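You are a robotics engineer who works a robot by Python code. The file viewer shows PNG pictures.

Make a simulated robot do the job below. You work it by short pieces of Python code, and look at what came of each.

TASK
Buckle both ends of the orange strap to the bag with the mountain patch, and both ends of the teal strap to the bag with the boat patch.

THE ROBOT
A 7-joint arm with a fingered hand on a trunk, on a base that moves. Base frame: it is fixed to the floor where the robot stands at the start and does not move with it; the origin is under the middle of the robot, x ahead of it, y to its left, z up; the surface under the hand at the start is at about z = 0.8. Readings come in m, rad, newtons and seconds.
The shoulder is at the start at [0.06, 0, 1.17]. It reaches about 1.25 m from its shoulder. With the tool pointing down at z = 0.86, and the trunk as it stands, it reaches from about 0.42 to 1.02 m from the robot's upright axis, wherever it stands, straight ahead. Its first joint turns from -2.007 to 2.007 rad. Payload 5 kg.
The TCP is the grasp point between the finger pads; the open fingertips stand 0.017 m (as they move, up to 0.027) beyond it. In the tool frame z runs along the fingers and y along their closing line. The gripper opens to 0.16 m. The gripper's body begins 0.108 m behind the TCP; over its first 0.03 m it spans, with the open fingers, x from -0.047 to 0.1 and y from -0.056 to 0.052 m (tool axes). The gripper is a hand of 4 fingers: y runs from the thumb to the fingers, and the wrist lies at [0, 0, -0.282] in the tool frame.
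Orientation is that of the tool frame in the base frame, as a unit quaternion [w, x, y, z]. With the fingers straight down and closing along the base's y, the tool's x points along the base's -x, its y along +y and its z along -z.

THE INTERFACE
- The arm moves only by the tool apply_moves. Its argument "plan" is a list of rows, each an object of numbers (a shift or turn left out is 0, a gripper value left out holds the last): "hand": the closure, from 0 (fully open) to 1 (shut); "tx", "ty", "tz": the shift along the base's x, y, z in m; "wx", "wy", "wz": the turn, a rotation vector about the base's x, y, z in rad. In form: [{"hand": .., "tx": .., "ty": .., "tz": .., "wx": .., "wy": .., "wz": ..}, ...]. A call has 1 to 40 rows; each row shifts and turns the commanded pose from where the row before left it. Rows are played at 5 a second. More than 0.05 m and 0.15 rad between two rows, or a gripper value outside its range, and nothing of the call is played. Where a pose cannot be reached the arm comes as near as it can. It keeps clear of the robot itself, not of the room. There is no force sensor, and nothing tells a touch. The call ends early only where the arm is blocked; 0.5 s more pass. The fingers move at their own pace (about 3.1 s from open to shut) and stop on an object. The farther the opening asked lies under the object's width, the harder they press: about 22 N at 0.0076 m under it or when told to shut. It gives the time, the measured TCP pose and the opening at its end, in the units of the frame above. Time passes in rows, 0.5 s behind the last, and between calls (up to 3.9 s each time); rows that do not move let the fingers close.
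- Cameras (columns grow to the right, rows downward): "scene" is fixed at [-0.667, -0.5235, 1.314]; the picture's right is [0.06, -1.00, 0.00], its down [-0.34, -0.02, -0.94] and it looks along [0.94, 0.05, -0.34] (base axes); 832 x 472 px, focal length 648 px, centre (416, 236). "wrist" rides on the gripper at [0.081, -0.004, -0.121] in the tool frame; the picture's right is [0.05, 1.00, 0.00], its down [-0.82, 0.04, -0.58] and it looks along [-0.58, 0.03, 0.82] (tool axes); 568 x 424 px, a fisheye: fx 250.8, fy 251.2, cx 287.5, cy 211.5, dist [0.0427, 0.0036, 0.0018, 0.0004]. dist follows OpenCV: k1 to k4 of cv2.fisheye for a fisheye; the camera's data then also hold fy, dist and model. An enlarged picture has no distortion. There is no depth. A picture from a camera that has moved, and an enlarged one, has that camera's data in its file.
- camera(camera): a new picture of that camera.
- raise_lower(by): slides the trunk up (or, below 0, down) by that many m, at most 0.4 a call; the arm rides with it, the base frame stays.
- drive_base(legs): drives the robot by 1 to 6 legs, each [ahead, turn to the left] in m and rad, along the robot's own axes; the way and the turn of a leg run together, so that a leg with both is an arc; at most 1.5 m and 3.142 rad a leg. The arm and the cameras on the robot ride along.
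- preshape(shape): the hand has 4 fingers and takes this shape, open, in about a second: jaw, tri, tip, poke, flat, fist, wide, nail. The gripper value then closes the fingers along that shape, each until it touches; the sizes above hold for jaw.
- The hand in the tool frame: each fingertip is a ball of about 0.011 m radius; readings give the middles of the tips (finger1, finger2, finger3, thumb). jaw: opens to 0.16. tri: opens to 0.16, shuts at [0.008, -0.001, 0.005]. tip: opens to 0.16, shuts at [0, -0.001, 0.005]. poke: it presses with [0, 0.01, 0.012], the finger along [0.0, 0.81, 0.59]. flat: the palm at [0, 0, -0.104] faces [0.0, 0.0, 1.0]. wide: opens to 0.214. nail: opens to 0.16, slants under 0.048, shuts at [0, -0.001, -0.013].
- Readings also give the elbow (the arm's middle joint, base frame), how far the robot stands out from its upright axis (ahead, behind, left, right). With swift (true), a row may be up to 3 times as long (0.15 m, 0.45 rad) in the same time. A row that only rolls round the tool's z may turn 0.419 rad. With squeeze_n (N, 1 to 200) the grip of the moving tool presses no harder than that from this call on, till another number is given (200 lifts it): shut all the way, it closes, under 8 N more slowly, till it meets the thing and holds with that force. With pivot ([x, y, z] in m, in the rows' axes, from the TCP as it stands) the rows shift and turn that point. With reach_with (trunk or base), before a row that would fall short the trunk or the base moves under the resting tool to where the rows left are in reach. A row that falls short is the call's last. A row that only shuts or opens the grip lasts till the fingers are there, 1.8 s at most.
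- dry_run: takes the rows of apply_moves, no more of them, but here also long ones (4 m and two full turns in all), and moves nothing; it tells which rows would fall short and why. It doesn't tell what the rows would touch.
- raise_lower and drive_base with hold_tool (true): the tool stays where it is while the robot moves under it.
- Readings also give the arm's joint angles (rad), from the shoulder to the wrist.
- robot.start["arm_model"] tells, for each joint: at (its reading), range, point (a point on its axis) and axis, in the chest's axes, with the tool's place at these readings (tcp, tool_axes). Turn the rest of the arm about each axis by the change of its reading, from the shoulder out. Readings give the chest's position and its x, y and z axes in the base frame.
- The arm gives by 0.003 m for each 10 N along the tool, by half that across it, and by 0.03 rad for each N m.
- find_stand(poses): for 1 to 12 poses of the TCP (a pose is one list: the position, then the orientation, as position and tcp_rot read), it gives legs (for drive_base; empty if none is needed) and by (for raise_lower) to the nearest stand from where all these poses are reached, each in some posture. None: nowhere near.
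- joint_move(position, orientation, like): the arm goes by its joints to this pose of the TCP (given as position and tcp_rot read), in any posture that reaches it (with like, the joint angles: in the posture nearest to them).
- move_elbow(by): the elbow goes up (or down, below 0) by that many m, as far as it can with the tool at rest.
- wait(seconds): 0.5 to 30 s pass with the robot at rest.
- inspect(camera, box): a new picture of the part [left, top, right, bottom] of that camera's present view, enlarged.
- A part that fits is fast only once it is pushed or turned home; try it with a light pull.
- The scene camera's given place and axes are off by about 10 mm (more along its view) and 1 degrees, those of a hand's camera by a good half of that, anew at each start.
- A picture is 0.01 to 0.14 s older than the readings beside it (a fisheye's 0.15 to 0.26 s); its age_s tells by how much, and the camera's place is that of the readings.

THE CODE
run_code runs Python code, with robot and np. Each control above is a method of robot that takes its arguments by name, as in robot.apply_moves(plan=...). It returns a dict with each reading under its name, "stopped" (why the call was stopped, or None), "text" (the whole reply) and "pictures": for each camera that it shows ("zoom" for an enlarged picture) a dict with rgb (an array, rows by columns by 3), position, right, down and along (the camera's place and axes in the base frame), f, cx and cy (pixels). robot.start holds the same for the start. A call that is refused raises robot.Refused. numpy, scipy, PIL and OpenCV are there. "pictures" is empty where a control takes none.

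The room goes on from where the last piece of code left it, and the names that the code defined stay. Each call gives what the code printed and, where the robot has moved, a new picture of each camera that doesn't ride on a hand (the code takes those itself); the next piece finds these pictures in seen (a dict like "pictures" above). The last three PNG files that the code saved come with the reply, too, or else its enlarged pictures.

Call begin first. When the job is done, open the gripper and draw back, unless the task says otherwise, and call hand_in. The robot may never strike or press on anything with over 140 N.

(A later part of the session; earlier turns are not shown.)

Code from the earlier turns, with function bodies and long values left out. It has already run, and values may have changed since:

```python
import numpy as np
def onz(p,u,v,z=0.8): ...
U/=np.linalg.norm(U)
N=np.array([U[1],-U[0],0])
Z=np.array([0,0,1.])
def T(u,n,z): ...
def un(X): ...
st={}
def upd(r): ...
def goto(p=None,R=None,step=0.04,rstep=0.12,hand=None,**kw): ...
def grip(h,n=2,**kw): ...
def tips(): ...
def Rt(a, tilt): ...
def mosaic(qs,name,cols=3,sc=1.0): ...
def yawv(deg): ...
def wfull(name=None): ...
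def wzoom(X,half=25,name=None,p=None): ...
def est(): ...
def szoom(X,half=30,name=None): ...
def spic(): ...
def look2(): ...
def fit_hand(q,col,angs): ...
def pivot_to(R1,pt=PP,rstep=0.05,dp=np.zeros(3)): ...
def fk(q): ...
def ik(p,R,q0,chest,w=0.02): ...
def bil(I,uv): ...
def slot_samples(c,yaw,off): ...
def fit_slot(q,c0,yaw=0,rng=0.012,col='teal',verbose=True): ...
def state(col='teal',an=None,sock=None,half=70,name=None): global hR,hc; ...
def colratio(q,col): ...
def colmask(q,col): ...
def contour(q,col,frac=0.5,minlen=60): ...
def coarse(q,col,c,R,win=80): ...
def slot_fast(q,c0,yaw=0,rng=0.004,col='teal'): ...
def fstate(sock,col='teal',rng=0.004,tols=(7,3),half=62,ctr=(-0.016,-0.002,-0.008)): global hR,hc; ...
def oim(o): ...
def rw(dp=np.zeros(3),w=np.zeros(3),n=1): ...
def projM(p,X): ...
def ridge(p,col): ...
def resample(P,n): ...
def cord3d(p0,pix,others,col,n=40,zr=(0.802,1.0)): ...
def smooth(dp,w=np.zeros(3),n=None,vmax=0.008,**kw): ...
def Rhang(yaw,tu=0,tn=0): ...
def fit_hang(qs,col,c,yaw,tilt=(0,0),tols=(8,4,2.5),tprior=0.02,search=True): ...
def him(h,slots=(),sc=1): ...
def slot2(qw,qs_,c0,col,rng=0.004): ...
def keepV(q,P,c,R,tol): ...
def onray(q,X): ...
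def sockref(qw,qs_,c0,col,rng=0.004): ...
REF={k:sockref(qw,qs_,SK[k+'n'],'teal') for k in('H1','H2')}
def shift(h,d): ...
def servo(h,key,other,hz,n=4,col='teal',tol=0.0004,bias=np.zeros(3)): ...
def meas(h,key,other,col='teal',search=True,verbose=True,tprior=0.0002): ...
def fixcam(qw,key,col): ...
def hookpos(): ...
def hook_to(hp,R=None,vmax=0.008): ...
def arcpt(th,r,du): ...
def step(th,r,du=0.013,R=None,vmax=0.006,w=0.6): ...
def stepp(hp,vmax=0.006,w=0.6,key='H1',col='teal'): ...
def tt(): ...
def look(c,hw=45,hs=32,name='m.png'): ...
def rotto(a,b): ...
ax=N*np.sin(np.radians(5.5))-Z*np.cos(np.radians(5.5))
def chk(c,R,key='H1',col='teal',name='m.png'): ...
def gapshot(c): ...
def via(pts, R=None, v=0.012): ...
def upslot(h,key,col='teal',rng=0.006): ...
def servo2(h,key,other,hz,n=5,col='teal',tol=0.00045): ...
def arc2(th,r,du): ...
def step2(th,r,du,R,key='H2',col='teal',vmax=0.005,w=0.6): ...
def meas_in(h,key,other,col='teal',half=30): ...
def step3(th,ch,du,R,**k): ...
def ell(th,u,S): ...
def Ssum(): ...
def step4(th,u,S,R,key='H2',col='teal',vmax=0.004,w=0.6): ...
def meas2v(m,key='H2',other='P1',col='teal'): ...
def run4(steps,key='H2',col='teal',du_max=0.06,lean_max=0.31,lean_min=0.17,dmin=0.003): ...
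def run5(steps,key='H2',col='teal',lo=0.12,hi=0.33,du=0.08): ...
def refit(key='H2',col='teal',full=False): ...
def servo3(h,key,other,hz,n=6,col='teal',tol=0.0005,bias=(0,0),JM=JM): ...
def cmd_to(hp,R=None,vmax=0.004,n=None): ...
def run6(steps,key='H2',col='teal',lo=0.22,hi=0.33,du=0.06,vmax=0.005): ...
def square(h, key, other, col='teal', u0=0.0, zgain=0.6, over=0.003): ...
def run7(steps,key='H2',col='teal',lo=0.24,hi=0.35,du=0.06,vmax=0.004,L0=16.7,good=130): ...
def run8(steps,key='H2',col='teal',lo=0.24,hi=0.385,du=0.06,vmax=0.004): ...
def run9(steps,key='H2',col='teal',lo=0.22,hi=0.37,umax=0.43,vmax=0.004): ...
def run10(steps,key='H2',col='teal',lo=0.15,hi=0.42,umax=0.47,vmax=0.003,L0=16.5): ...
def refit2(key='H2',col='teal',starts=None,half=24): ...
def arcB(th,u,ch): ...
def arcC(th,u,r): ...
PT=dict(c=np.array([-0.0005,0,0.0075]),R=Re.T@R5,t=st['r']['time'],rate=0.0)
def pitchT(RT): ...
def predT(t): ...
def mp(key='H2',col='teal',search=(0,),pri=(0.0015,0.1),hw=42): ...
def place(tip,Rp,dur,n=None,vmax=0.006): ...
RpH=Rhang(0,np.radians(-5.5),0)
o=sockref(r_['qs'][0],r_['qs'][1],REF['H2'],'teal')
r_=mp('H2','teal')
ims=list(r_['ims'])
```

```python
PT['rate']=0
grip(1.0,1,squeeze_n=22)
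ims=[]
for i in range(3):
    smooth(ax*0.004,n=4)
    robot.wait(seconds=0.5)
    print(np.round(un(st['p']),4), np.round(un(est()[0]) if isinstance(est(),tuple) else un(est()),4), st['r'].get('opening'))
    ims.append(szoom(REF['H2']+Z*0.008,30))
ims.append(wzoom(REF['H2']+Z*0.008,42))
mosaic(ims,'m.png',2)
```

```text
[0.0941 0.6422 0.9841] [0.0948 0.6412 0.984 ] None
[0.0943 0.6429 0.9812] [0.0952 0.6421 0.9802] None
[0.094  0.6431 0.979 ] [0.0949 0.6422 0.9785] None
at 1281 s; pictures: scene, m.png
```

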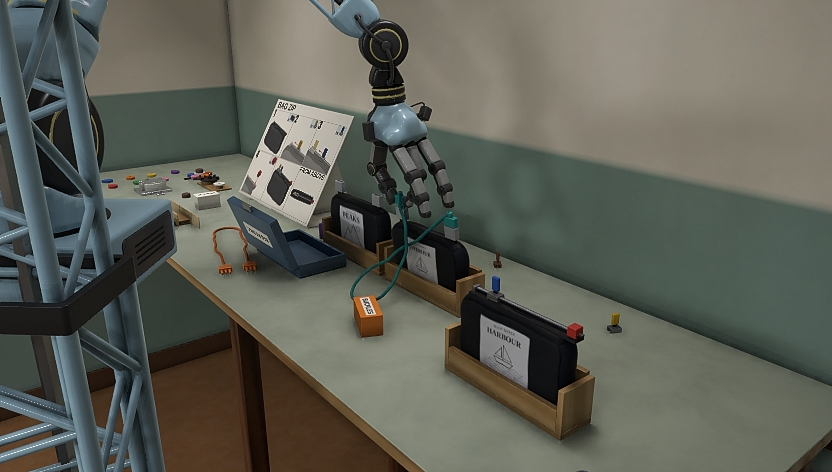

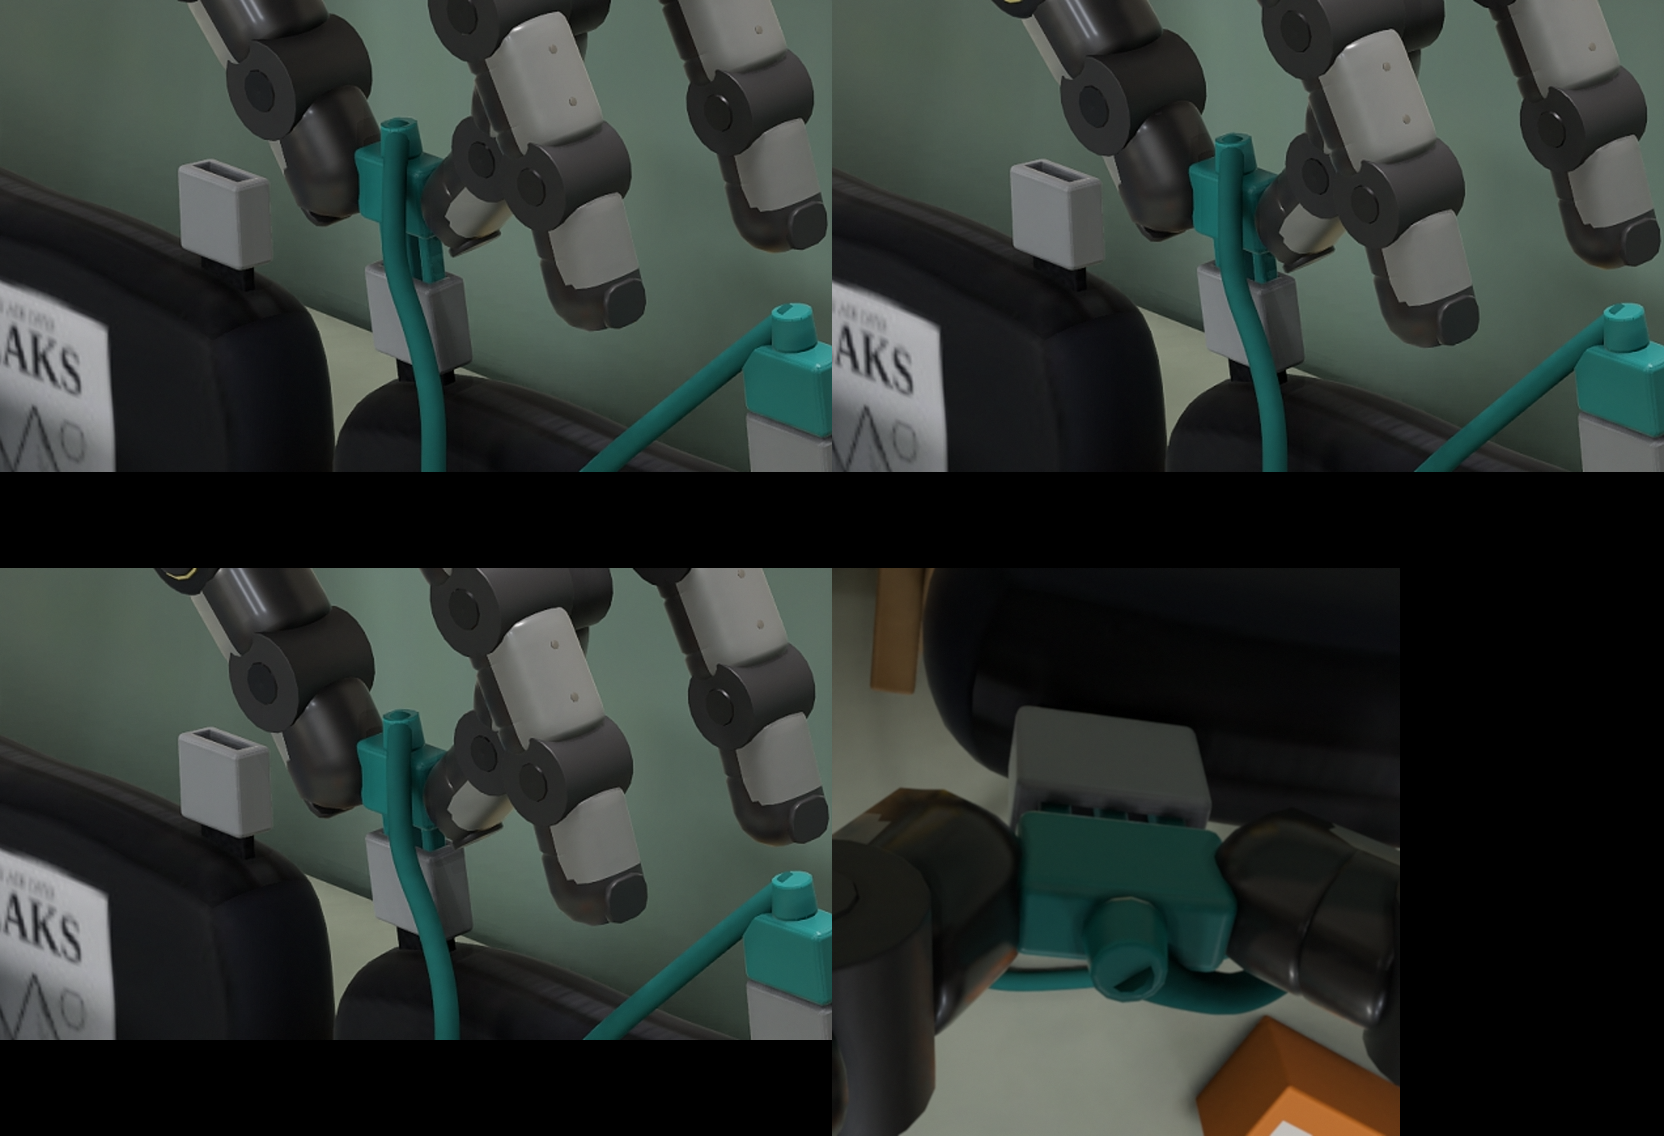

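```python
ims=[]
for i in range(3):
    smooth(ax*0.004,n=4)
    robot.wait(seconds=0.5)
    e_=est(); e_=e_[0] if isinstance(e_,tuple) else e_
    print(np.round(un(st['p']),4), np.round(un(e_),4))
    ims.append(szoom(REF['H2']+Z*0.008,22))
    if st['p'][2]<0.9735: break
ims.append(wzoom(REF['H2']+Z*0.008,42))
mosaic(ims,'m.png',2)
```

```text
[0.0946 0.6425 0.9778] [0.095  0.6419 0.9774]
[0.0946 0.6431 0.9726] [0.0952 0.6424 0.9719]
at 1284 s; pictures: scene, m.png
```

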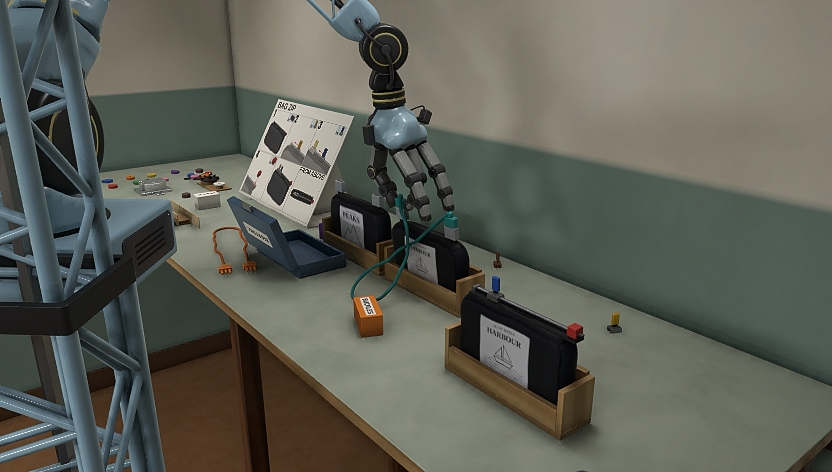

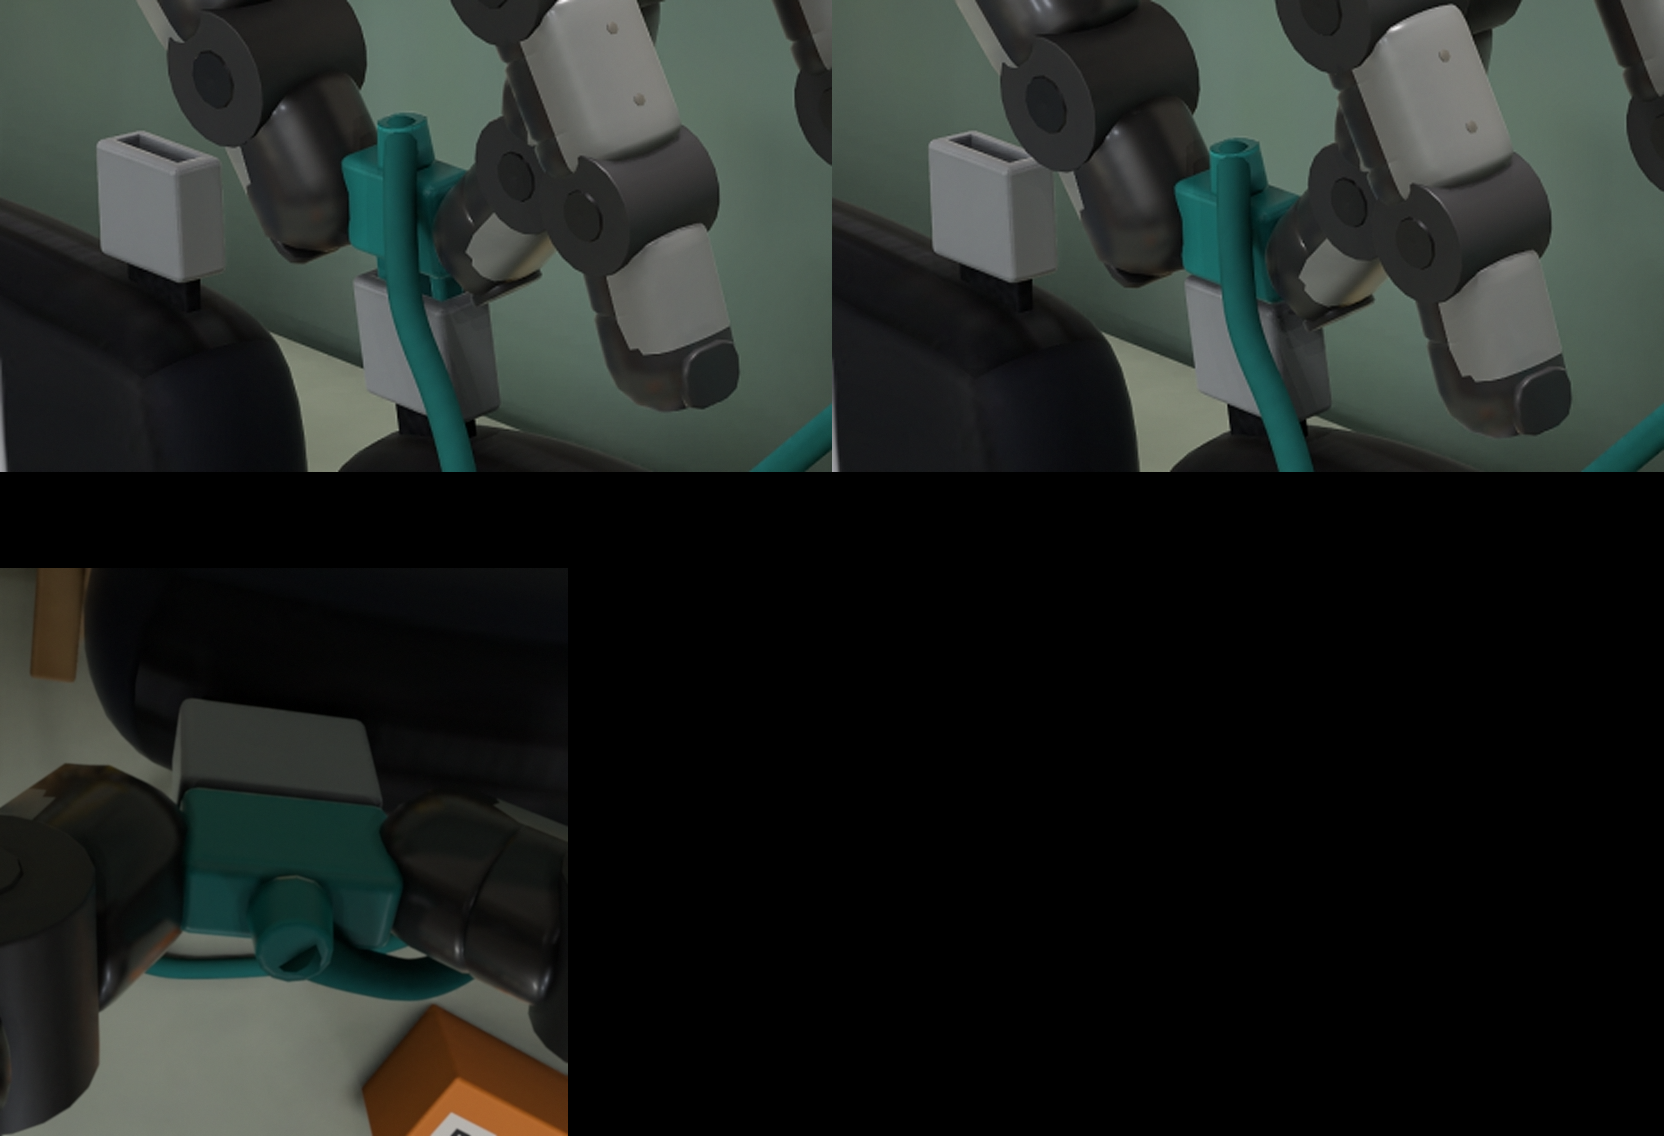

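```python
ims=[]
def rep():
    robot.wait(seconds=0.5)
    e_=est(); e_=e_[0] if isinstance(e_,tuple) else e_
    print(np.round(un(st['p']),4), np.round(un(e_),4))
smooth(ax*0.003,n=3); rep(); ims.append(szoom(REF['H2']+Z*0.004,20))
smooth(-ax*0.008,n=5); rep(); ims.append(szoom(REF['H2']+Z*0.004,20))
smooth(-ax*0.003,n=3); rep(); ims.append(szoom(REF['H2']+Z*0.004,20))
ims.append(wzoom(REF['H2']+Z*0.008,42))
mosaic(ims,'m.png',2)
```

```text
[0.0952 0.6438 0.9723] [0.0956 0.6427 0.9715]
[0.0942 0.6432 0.9718] [0.0946 0.6424 0.9715]
[0.0941 0.6422 0.9756] [0.0944 0.6415 0.9747]
at 1288 s; pictures: scene, m.png
```

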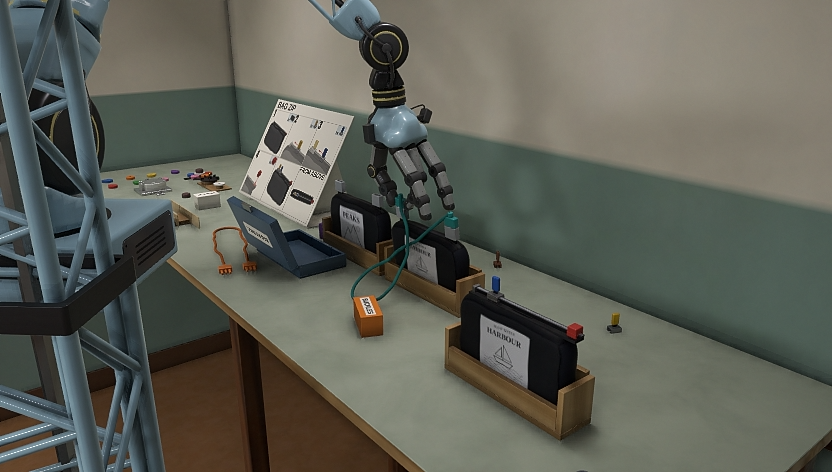

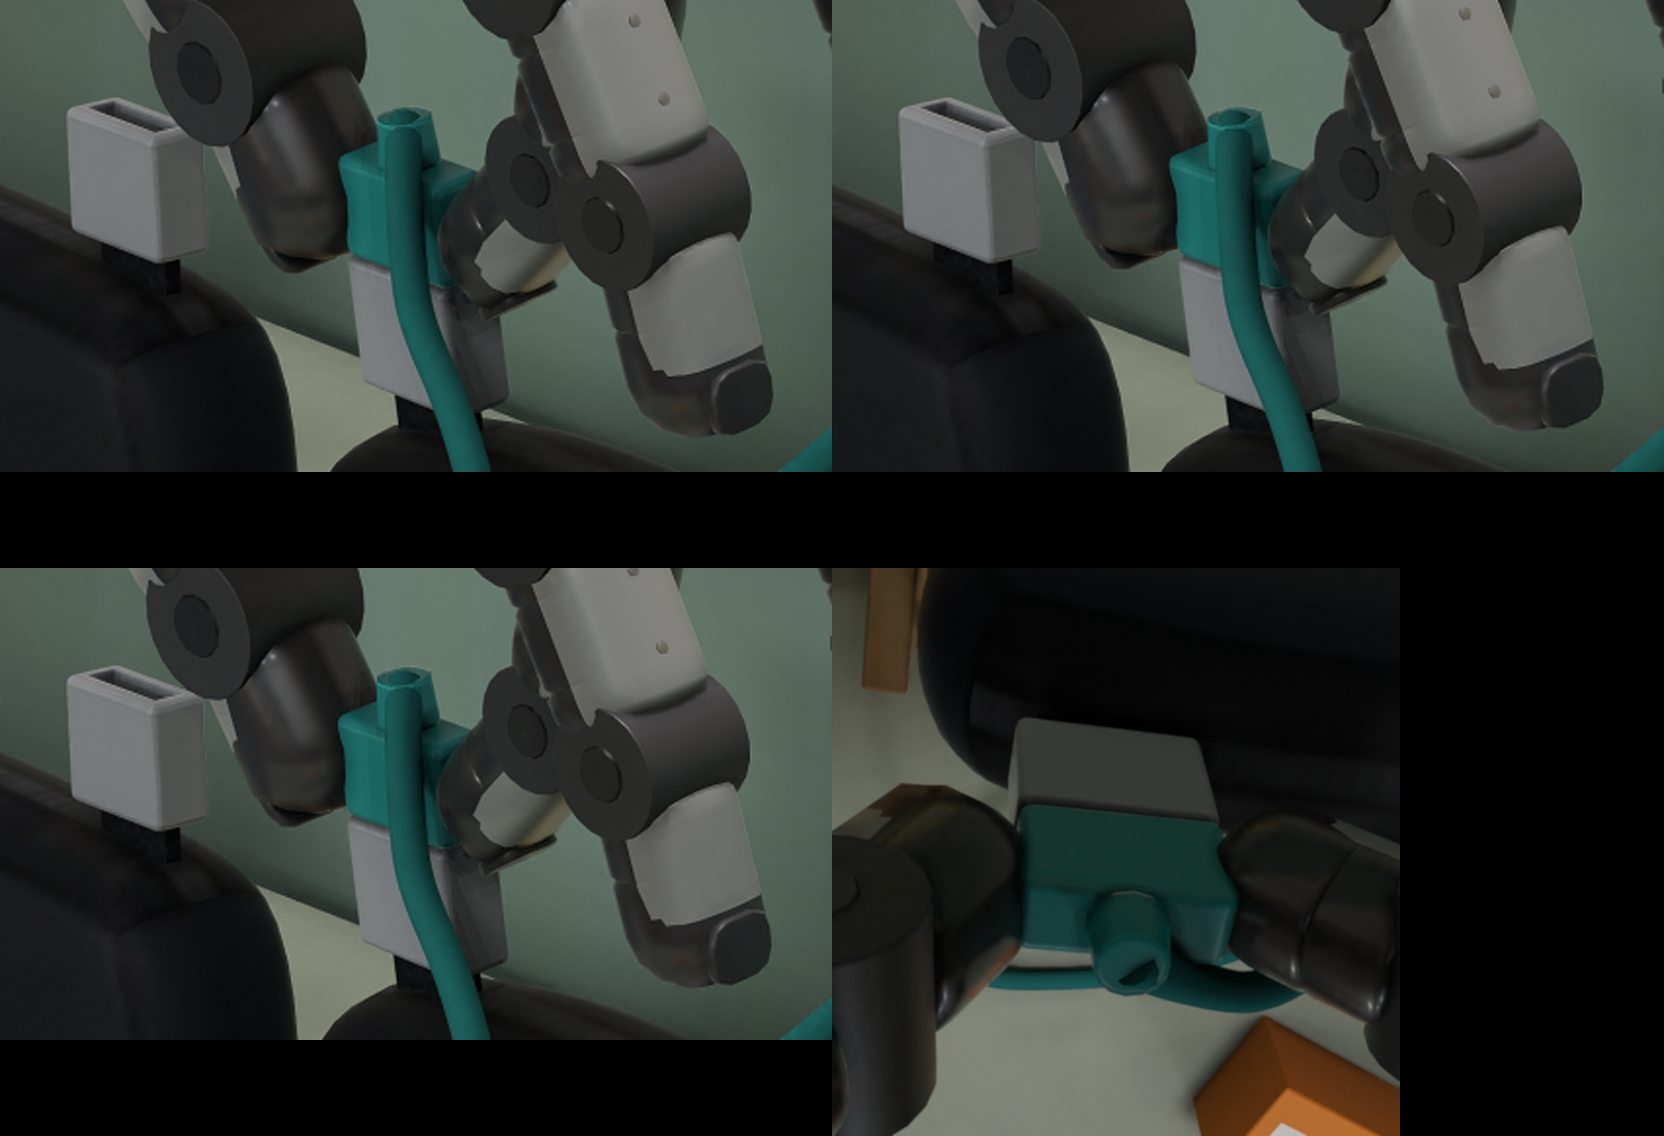

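```python
smooth(ax*0.0025,n=3); rep()
# stand the bag upright: rotate about its foot line
ang=np.radians(5.3)
piv=T(0.0945,0.6585,0.806)
from scipy.spatial.transform import Rotation as Rot
w_=None
for s in (1,-1):
    Rw=Rot.from_rotvec(U*ang*s).as_matrix()
    p2=piv+Rw@(st['p']-piv)
    if un(p2)[1]>un(st['p'])[1]: w_=U*ang*s; dp_=p2-st['p']
print(np.round(un(st['p']+dp_),4))
smooth(dp_,w_,n=8); rep()
grip(0.85,2,squeeze_n=4); grip(0.78,2); grip(0.70,3)
rep()
a=szoom(REF['H2']+Z*0.004,30)
smooth(Z*0.07,vmax=0.015); rep()
b=szoom(T(0.02,0.658,0.95),50)
mosaic([a,b],'m.png',2)
```

```text
[0.093  0.6426 0.975 ] [0.0943 0.6414 0.9749]
[0.093  0.6583 0.9757]
[0.0949 0.6578 0.9746] [0.095  0.6569 0.9745]
[0.0948 0.6578 0.9744] [0.0949 0.6569 0.9743]
[0.094  0.6585 1.0437] [0.0945 0.6577 1.0435]
at 1298 s; pictures: scene, m.png
```

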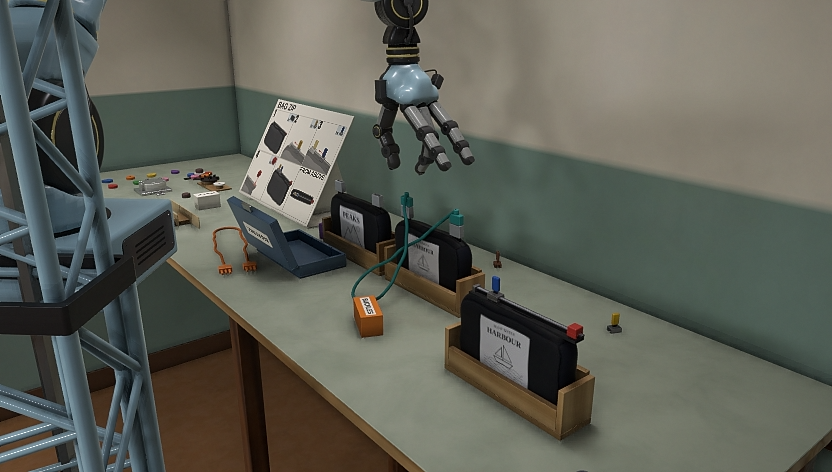

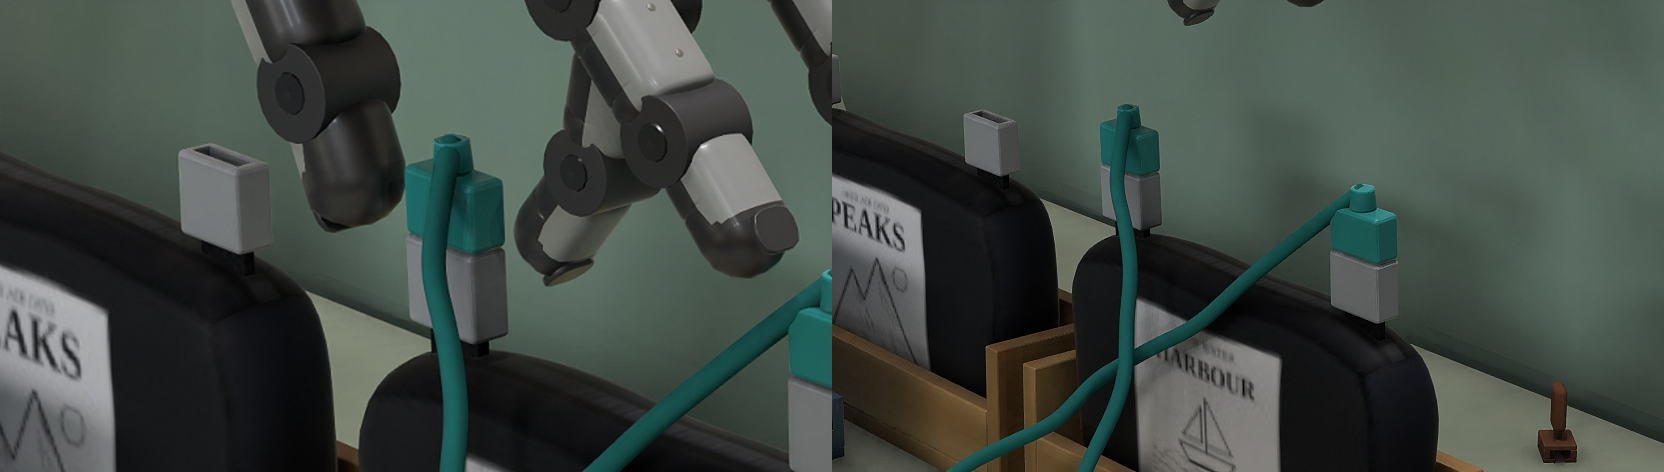

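```python
smooth(Z*0.06,vmax=0.02)
R90=Rt(yawv(90),0)
print(np.round(R90,3))
goto(T(0.30,0.42,1.10),R90,step=0.03)
robot.wait(seconds=0.7)
a=wfull('w.png')
b=szoom(T(0.42,0.45,0.82),70,'s.png')
print(st['r'].keys())
print(np.round(st['r']['joints'],2) if 'joints' in st['r'] else '')
```

```text
[[ 0.669 -0.743  0.   ]
 [-0.743 -0.669 -0.   ]
 [ 0.     0.    -1.   ]]
dict_keys(['stopped', 'text', 'time', 'position', 'tcp_rot', 'gripper_width', 'shape', 'fingertips', 'joint angles', 'elbow', "joints allow a turn about the tool's z of", 'trunk travel left (down, up)', 'robot x, y, heading', 'stands out', 'chest position', 'chest axes', 'pictures'])
at 1303 s; pictures: scene, w.png, s.png
```

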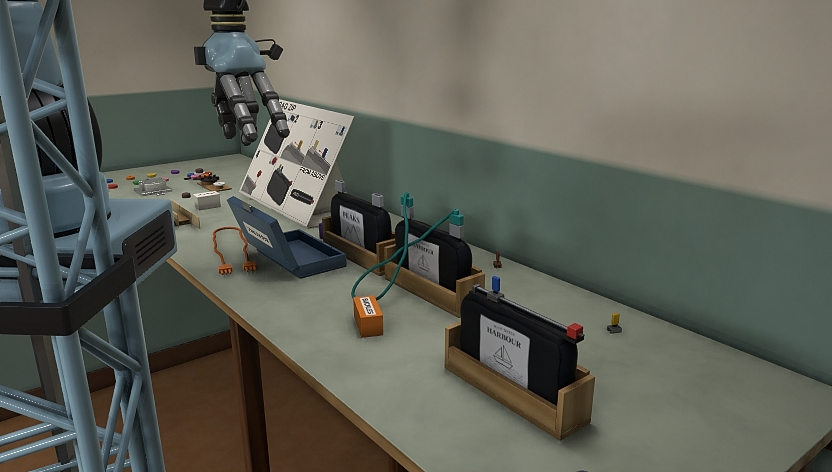

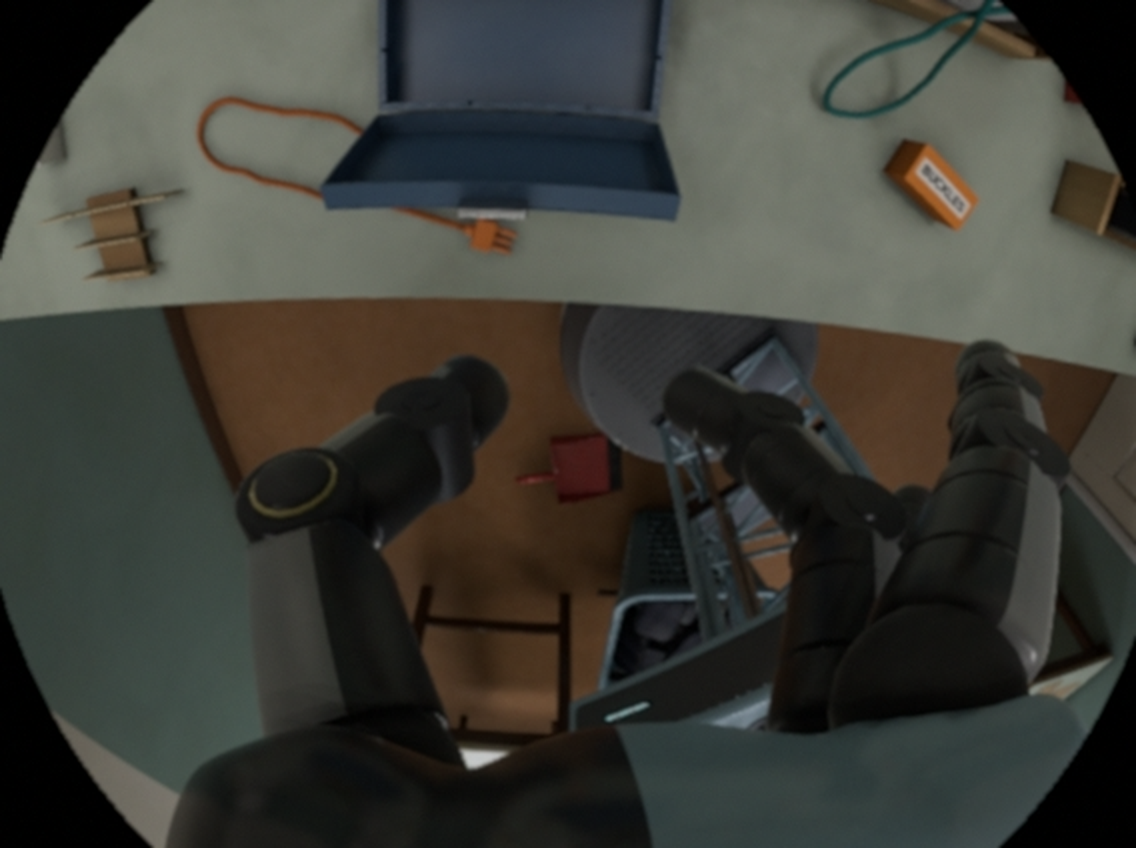

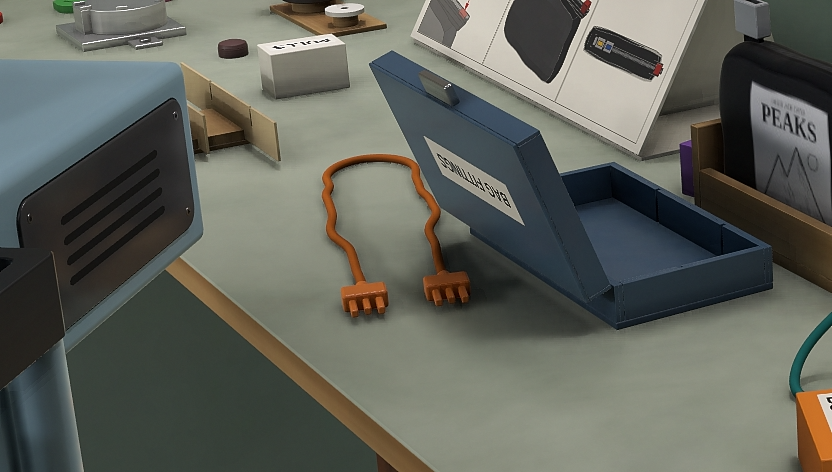

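```python
goto(T(0.56,0.47,1.03),R90,step=0.03)
robot.wait(seconds=0.7)
q=wfull('w.png')
print(type(q), q.keys() if isinstance(q,dict) else '')
print(np.round(st['r']['joint angles'],2), st['r']["joints allow a turn about the tool's z of"], st['r']['stands out'])
qz=wzoom(T(0.55,0.47,0.80),150,'z.png')
```

```text
<class 'dict'> dict_keys(['position', 'right', 'down', 'along', 'f', 'cx', 'cy', 'fy', 'dist', 'model', 'age_s', 'rgb', 'tp', 'tR'])
[-0.68  0.74 -0.93  1.73  0.68  1.03  1.92] [1.396, -6.283] [0.815, 0.31, 0.35, 0.35]
at 1306 s; pictures: scene, w.png, z.png
```

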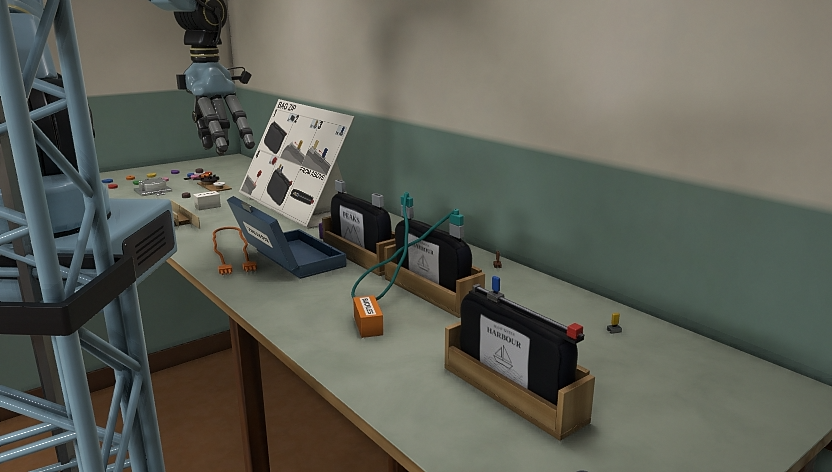

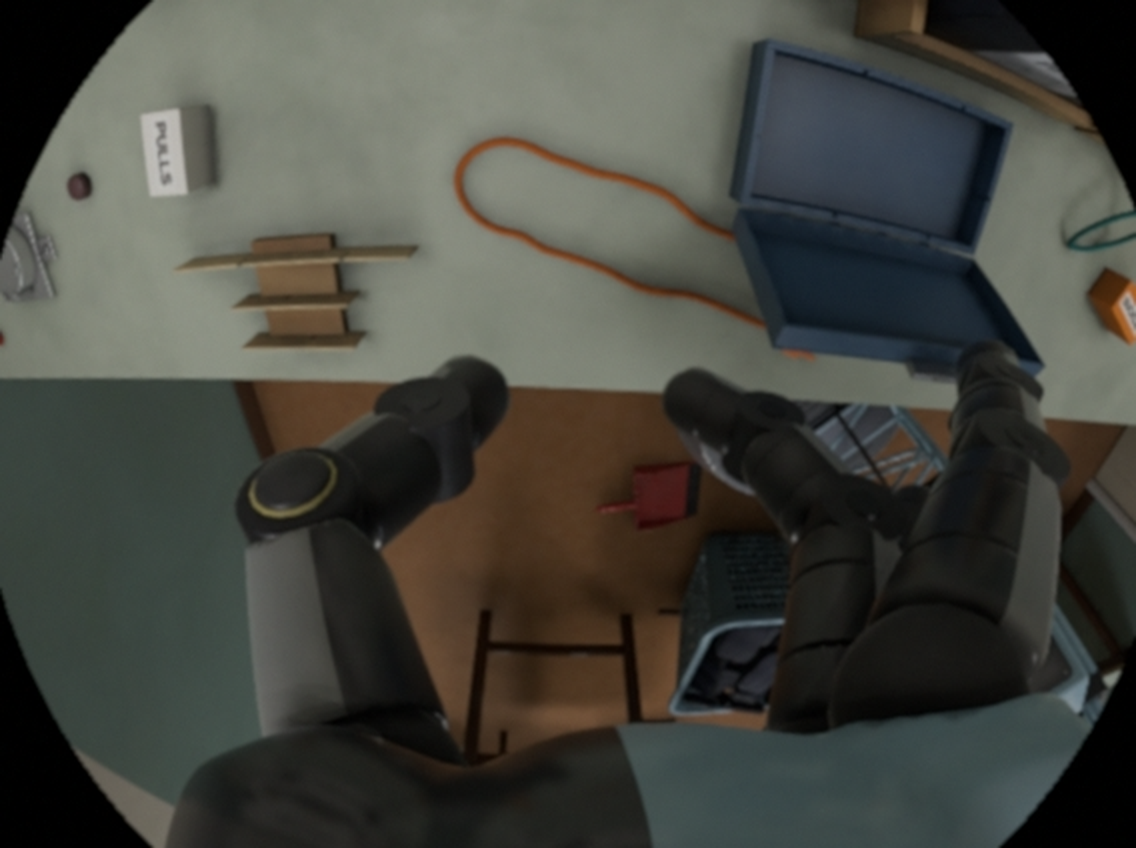

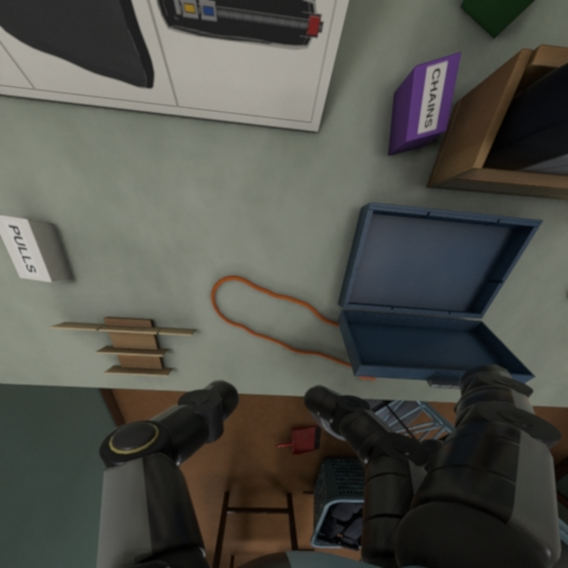

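```python
def P2(q,x,y,z=0.8): return np.round(un(onz(q,x/2,y/2,z)),3)
for nm,(x,y,z) in dict(apex=(459,180,0.803),a1=(500,142,0.803),a2=(480,220,0.803),b1=(590,170,0.803),b2=(660,192,0.803),b3=(730,235,0.803),f1=(540,247,0.803),f2=(640,286,0.803),f3=(760,323,0.803),
   e1=(100,378,0.8),e2=(380,381,0.8),e3=(600,389,0.8),e4=(850,401,0.8),w1=(418,247,0.8),w2=(368,333,0.8),w3=(332,235,0.8),w4=(360,294,0.8),pulls=(215,185,0.8),pulls2=(212,108,0.8),
   tray1=(731,195,0.8),tray2=(755,45,0.8),lid=(780,345,0.935),lid2=(1040,368,0.935)).items():
    print(nm,P2(q,x,y,z))
print(tips(), st['r']['gripper_width'])
```

```text
apex [0.642 0.501 0.803]
a1 [0.614 0.528 0.803]
a2 [0.628 0.473 0.803]
b1 [0.553 0.51  0.803]
b2 [0.504 0.499 0.803]
b3 [0.449 0.473 0.803]
f1 [0.585 0.454 0.803]
f2 [0.511 0.428 0.803]
f3 [0.41  0.405 0.803]
e1 [1.065 0.337 0.8  ]
e2 [0.721 0.336 0.8  ]
e3 [0.533 0.335 0.8  ]
e4 [0.296 0.335 0.8  ]
w1 [0.675 0.452 0.8  ]
w2 [0.724 0.382 0.8  ]
w3 [0.743 0.464 0.8  ]
w4 [0.726 0.415 0.8  ]
pulls [0.841 0.512 0.8  ]
pulls2 [0.833 0.571 0.8  ]
tray1 [0.452 0.502 0.8  ]
tray2 [0.45  0.609 0.8  ]
lid [0.456 0.449 0.935]
lid2 [0.249 0.454 0.935]
[[ 0.0298  0.124  -0.0152]
 [-0.0001  0.0344  0.0075]
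 [-0.0292  0.1249 -0.0149]
 [-0.0001 -0.036   0.0039]] 0.0469
at 1306 s; pictures: none, as the robot has not moved
```

```python
def turnz(deg,step=0.14):
    n=int(np.ceil(abs(np.radians(deg))/step))
    rows=rw(w=-Z*np.radians(deg),n=n)
    return rows
# turn by -163 deg about the tool's z (through yaw 0)
for y in (30,-20,-73):
    goto(T(0.60,0.48,1.03),Rt(yawv(y),0),step=0.03,rstep=0.13)
print(np.round(st['r']['joint angles'],2), st['r']["joints allow a turn about the tool's z of"])
upd(robot.preshape(shape='nail'))
for h in (0.77,0.85,0.9,1.0):
    grip(h,2,squeeze_n=5); print(h,st['r']['gripper_width'],np.round(tips()[[1,3]],4).tolist(),np.round(tips()[0],3))
grip(0.88,2)
goto(T(0.642,0.501,0.87),Rt(yawv(-73),0),step=0.025)
robot.wait(seconds=0.7)
q=wfull('w.png'); s=szoom(T(0.642,0.501,0.83),40,'s.png')
```

```text
[-0.25  0.61 -0.26  1.62  0.18  0.93 -0.52] [4.189, -3.316]
0.77 0.0372 [[-0.0003, 0.0289, -0.0121], [0.0007, -0.0319, -0.0138]] [ 0.03   0.124 -0.015]
0.85 0.0249 [[0.0, 0.0222, -0.0125], [-0.0007, -0.0255, -0.014]] [ 0.03   0.124 -0.015]
0.9 0.0173 [[0.0006, 0.0188, -0.0121], [0.0009, -0.0212, -0.0143]] [ 0.03   0.124 -0.015]
1.0 0.0 [[0.0, 0.0067, -0.012], [0.0001, -0.012, -0.0145]] [ 0.03   0.114 -0.008]
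at 1325 s; pictures: scene, w.png, s.png
```

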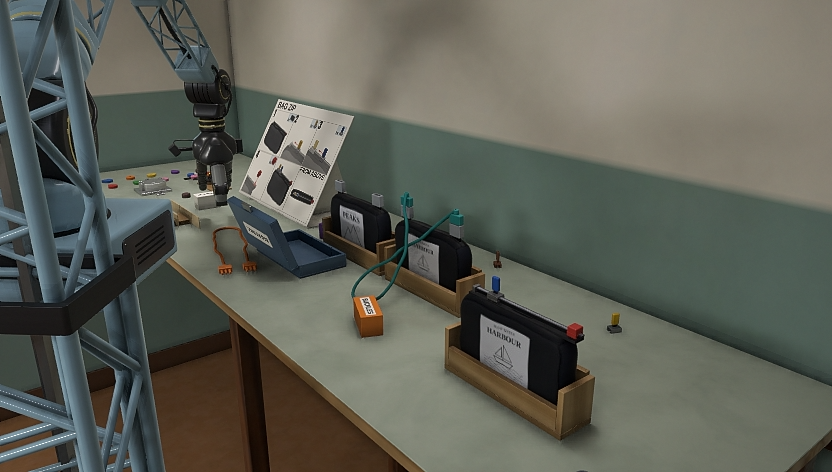

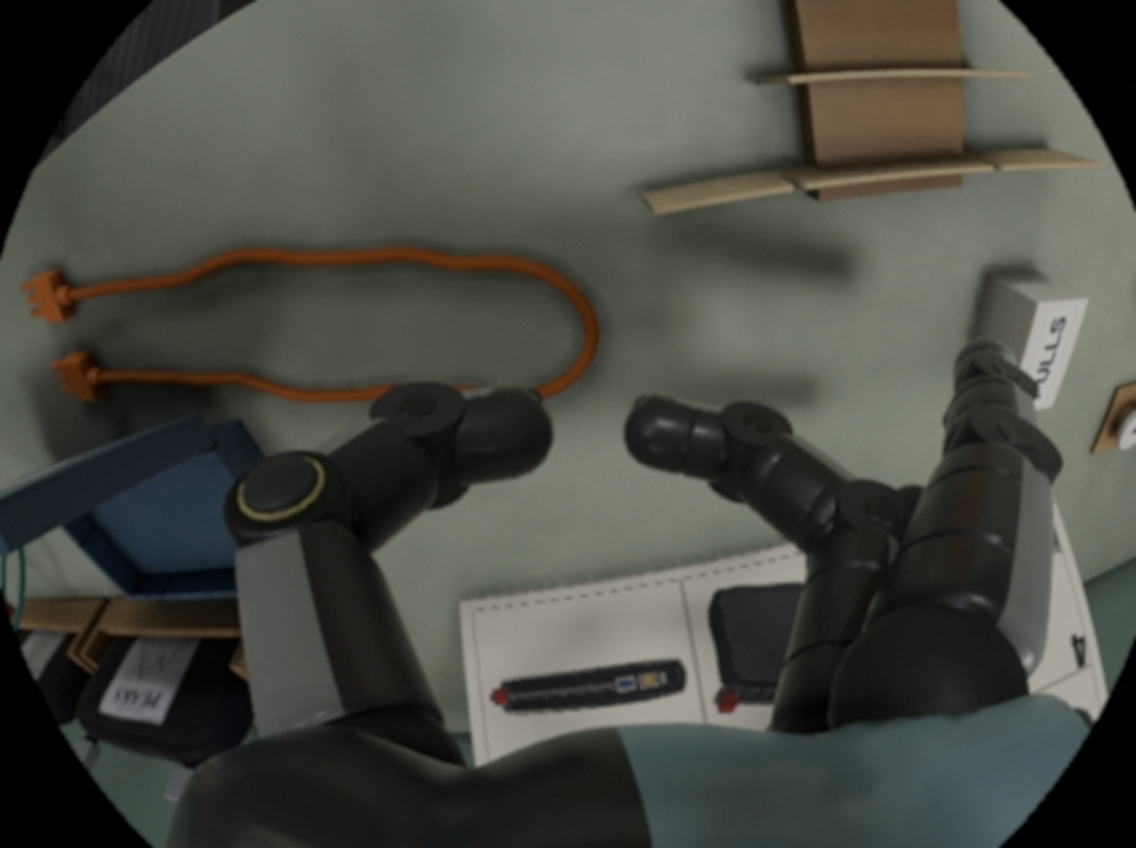

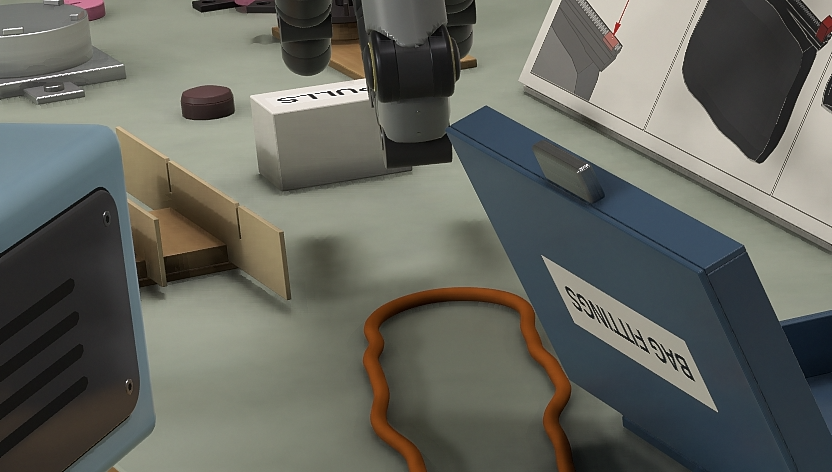

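```python
for nm,(x,y,z) in dict(apex=(593,330,0.803),a1=(560,282,0.803),a2=(565,380,0.803),f=(400,254,0.803),b=(320,396,0.803),o1=(50,297,0.805),o2=(80,377,0.805),w=(642,196,0.8),wt=(655,213,0.83),pl=(985,270,0.8)).items():
    print(nm,P2(q,x,y,z))
AP=onz(q,593/2,330/2,0.803)
Rn=Rt(yawv(-73),0)
tgt=AP+Rn[:,1]*0.0015; tgt[2]=0.815
goto(tgt,Rn,step=0.015)
robot.wait(seconds=0.7)
a=wzoom(AP,60); b=szoom(AP+Z*0.01,25)
mosaic([a,b],'m.png',2)
print(np.round(un(st['p']),4))
```

```text
apex [0.643 0.505 0.803]
a1 [0.636 0.482 0.803]
a2 [0.626 0.526 0.803]
f [0.578 0.453 0.803]
b [0.511 0.503 0.803]
o1 [0.373 0.396 0.805]
o2 [0.356 0.444 0.805]
w [0.674 0.456 0.8  ]
wt [0.674 0.457 0.83 ]
pl [0.838 0.514 0.8  ]
[0.6448 0.5039 0.8155]
at 1327 s; pictures: scene, m.png
```

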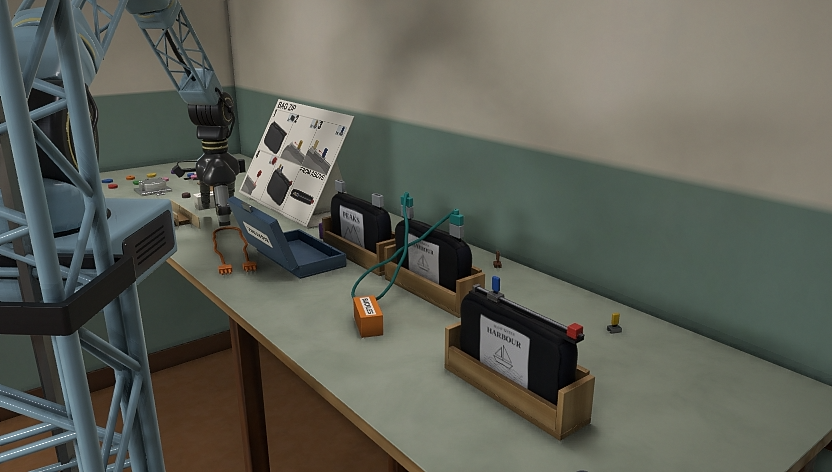

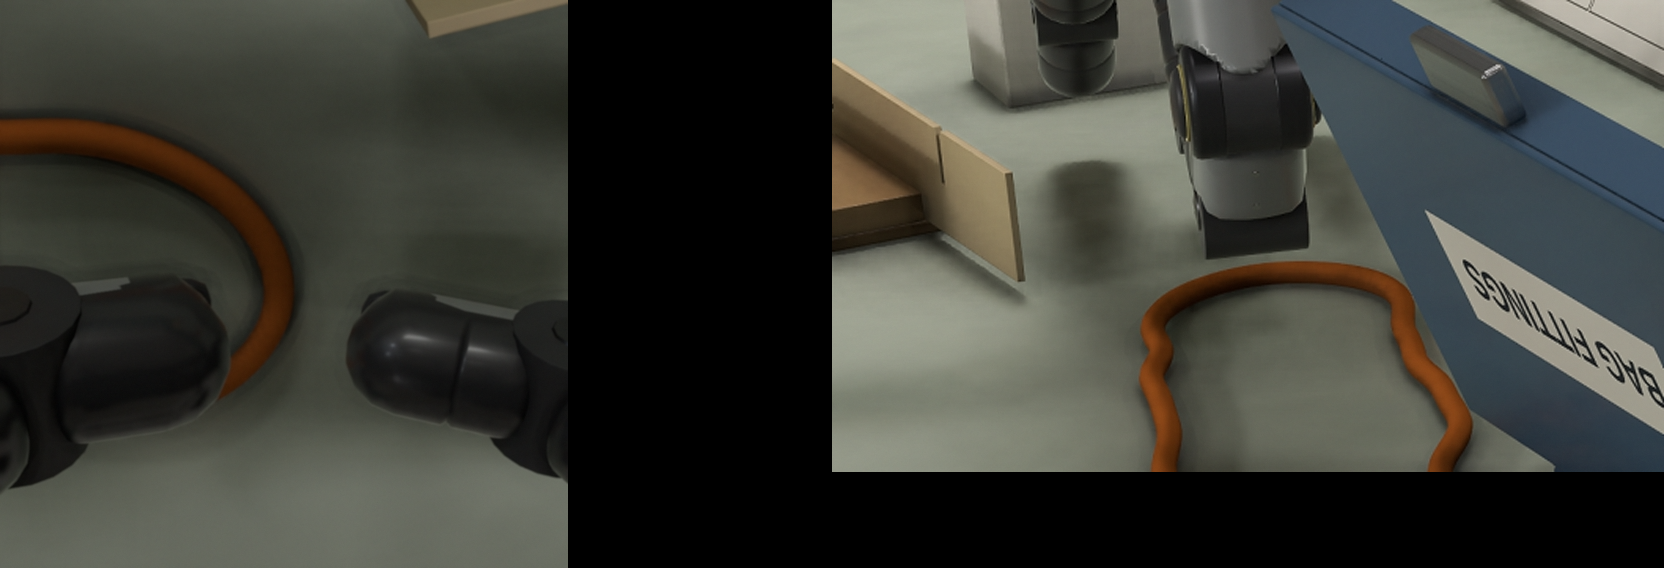

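```python
dz=0.7987-st['p'][2]
smooth(Z*(dz+0.004)-Rn[:,1]*0.001,n=4); rep()
smooth(-Z*0.005,n=3); rep()
ims=[wzoom(AP,50)]
grip(1.0,3,squeeze_n=5); rep(); print(st['r']['gripper_width'],np.round(tips()[[1,3]],4).tolist())
ims.append(wzoom(AP,50))
smooth(Z*0.012,n=4); rep(); print(st['r']['gripper_width'],np.round(tips()[[1,3]],4).tolist())
ims.append(wzoom(AP,50)); ims.append(szoom(AP+Z*0.01,25))
mosaic(ims,'m.png',2)
```

```text
[0.6431 0.5061 0.8033] [0.6435 0.5056 0.803 ]
[0.6442 0.5051 0.7987] [0.6437 0.5053 0.7982]
[0.6454 0.5055 0.7991] [0.6448 0.5053 0.8   ]
0.0 [[-0.0001, 0.0082, -0.0098], [0.0007, -0.0128, -0.0136]]
[0.6444 0.5074 0.8106] [0.6438 0.5066 0.8105]
0.0 [[-0.0001, 0.0082, -0.0098], [0.0007, -0.0128, -0.0136]]
at 1334 s; pictures: scene, m.png
```

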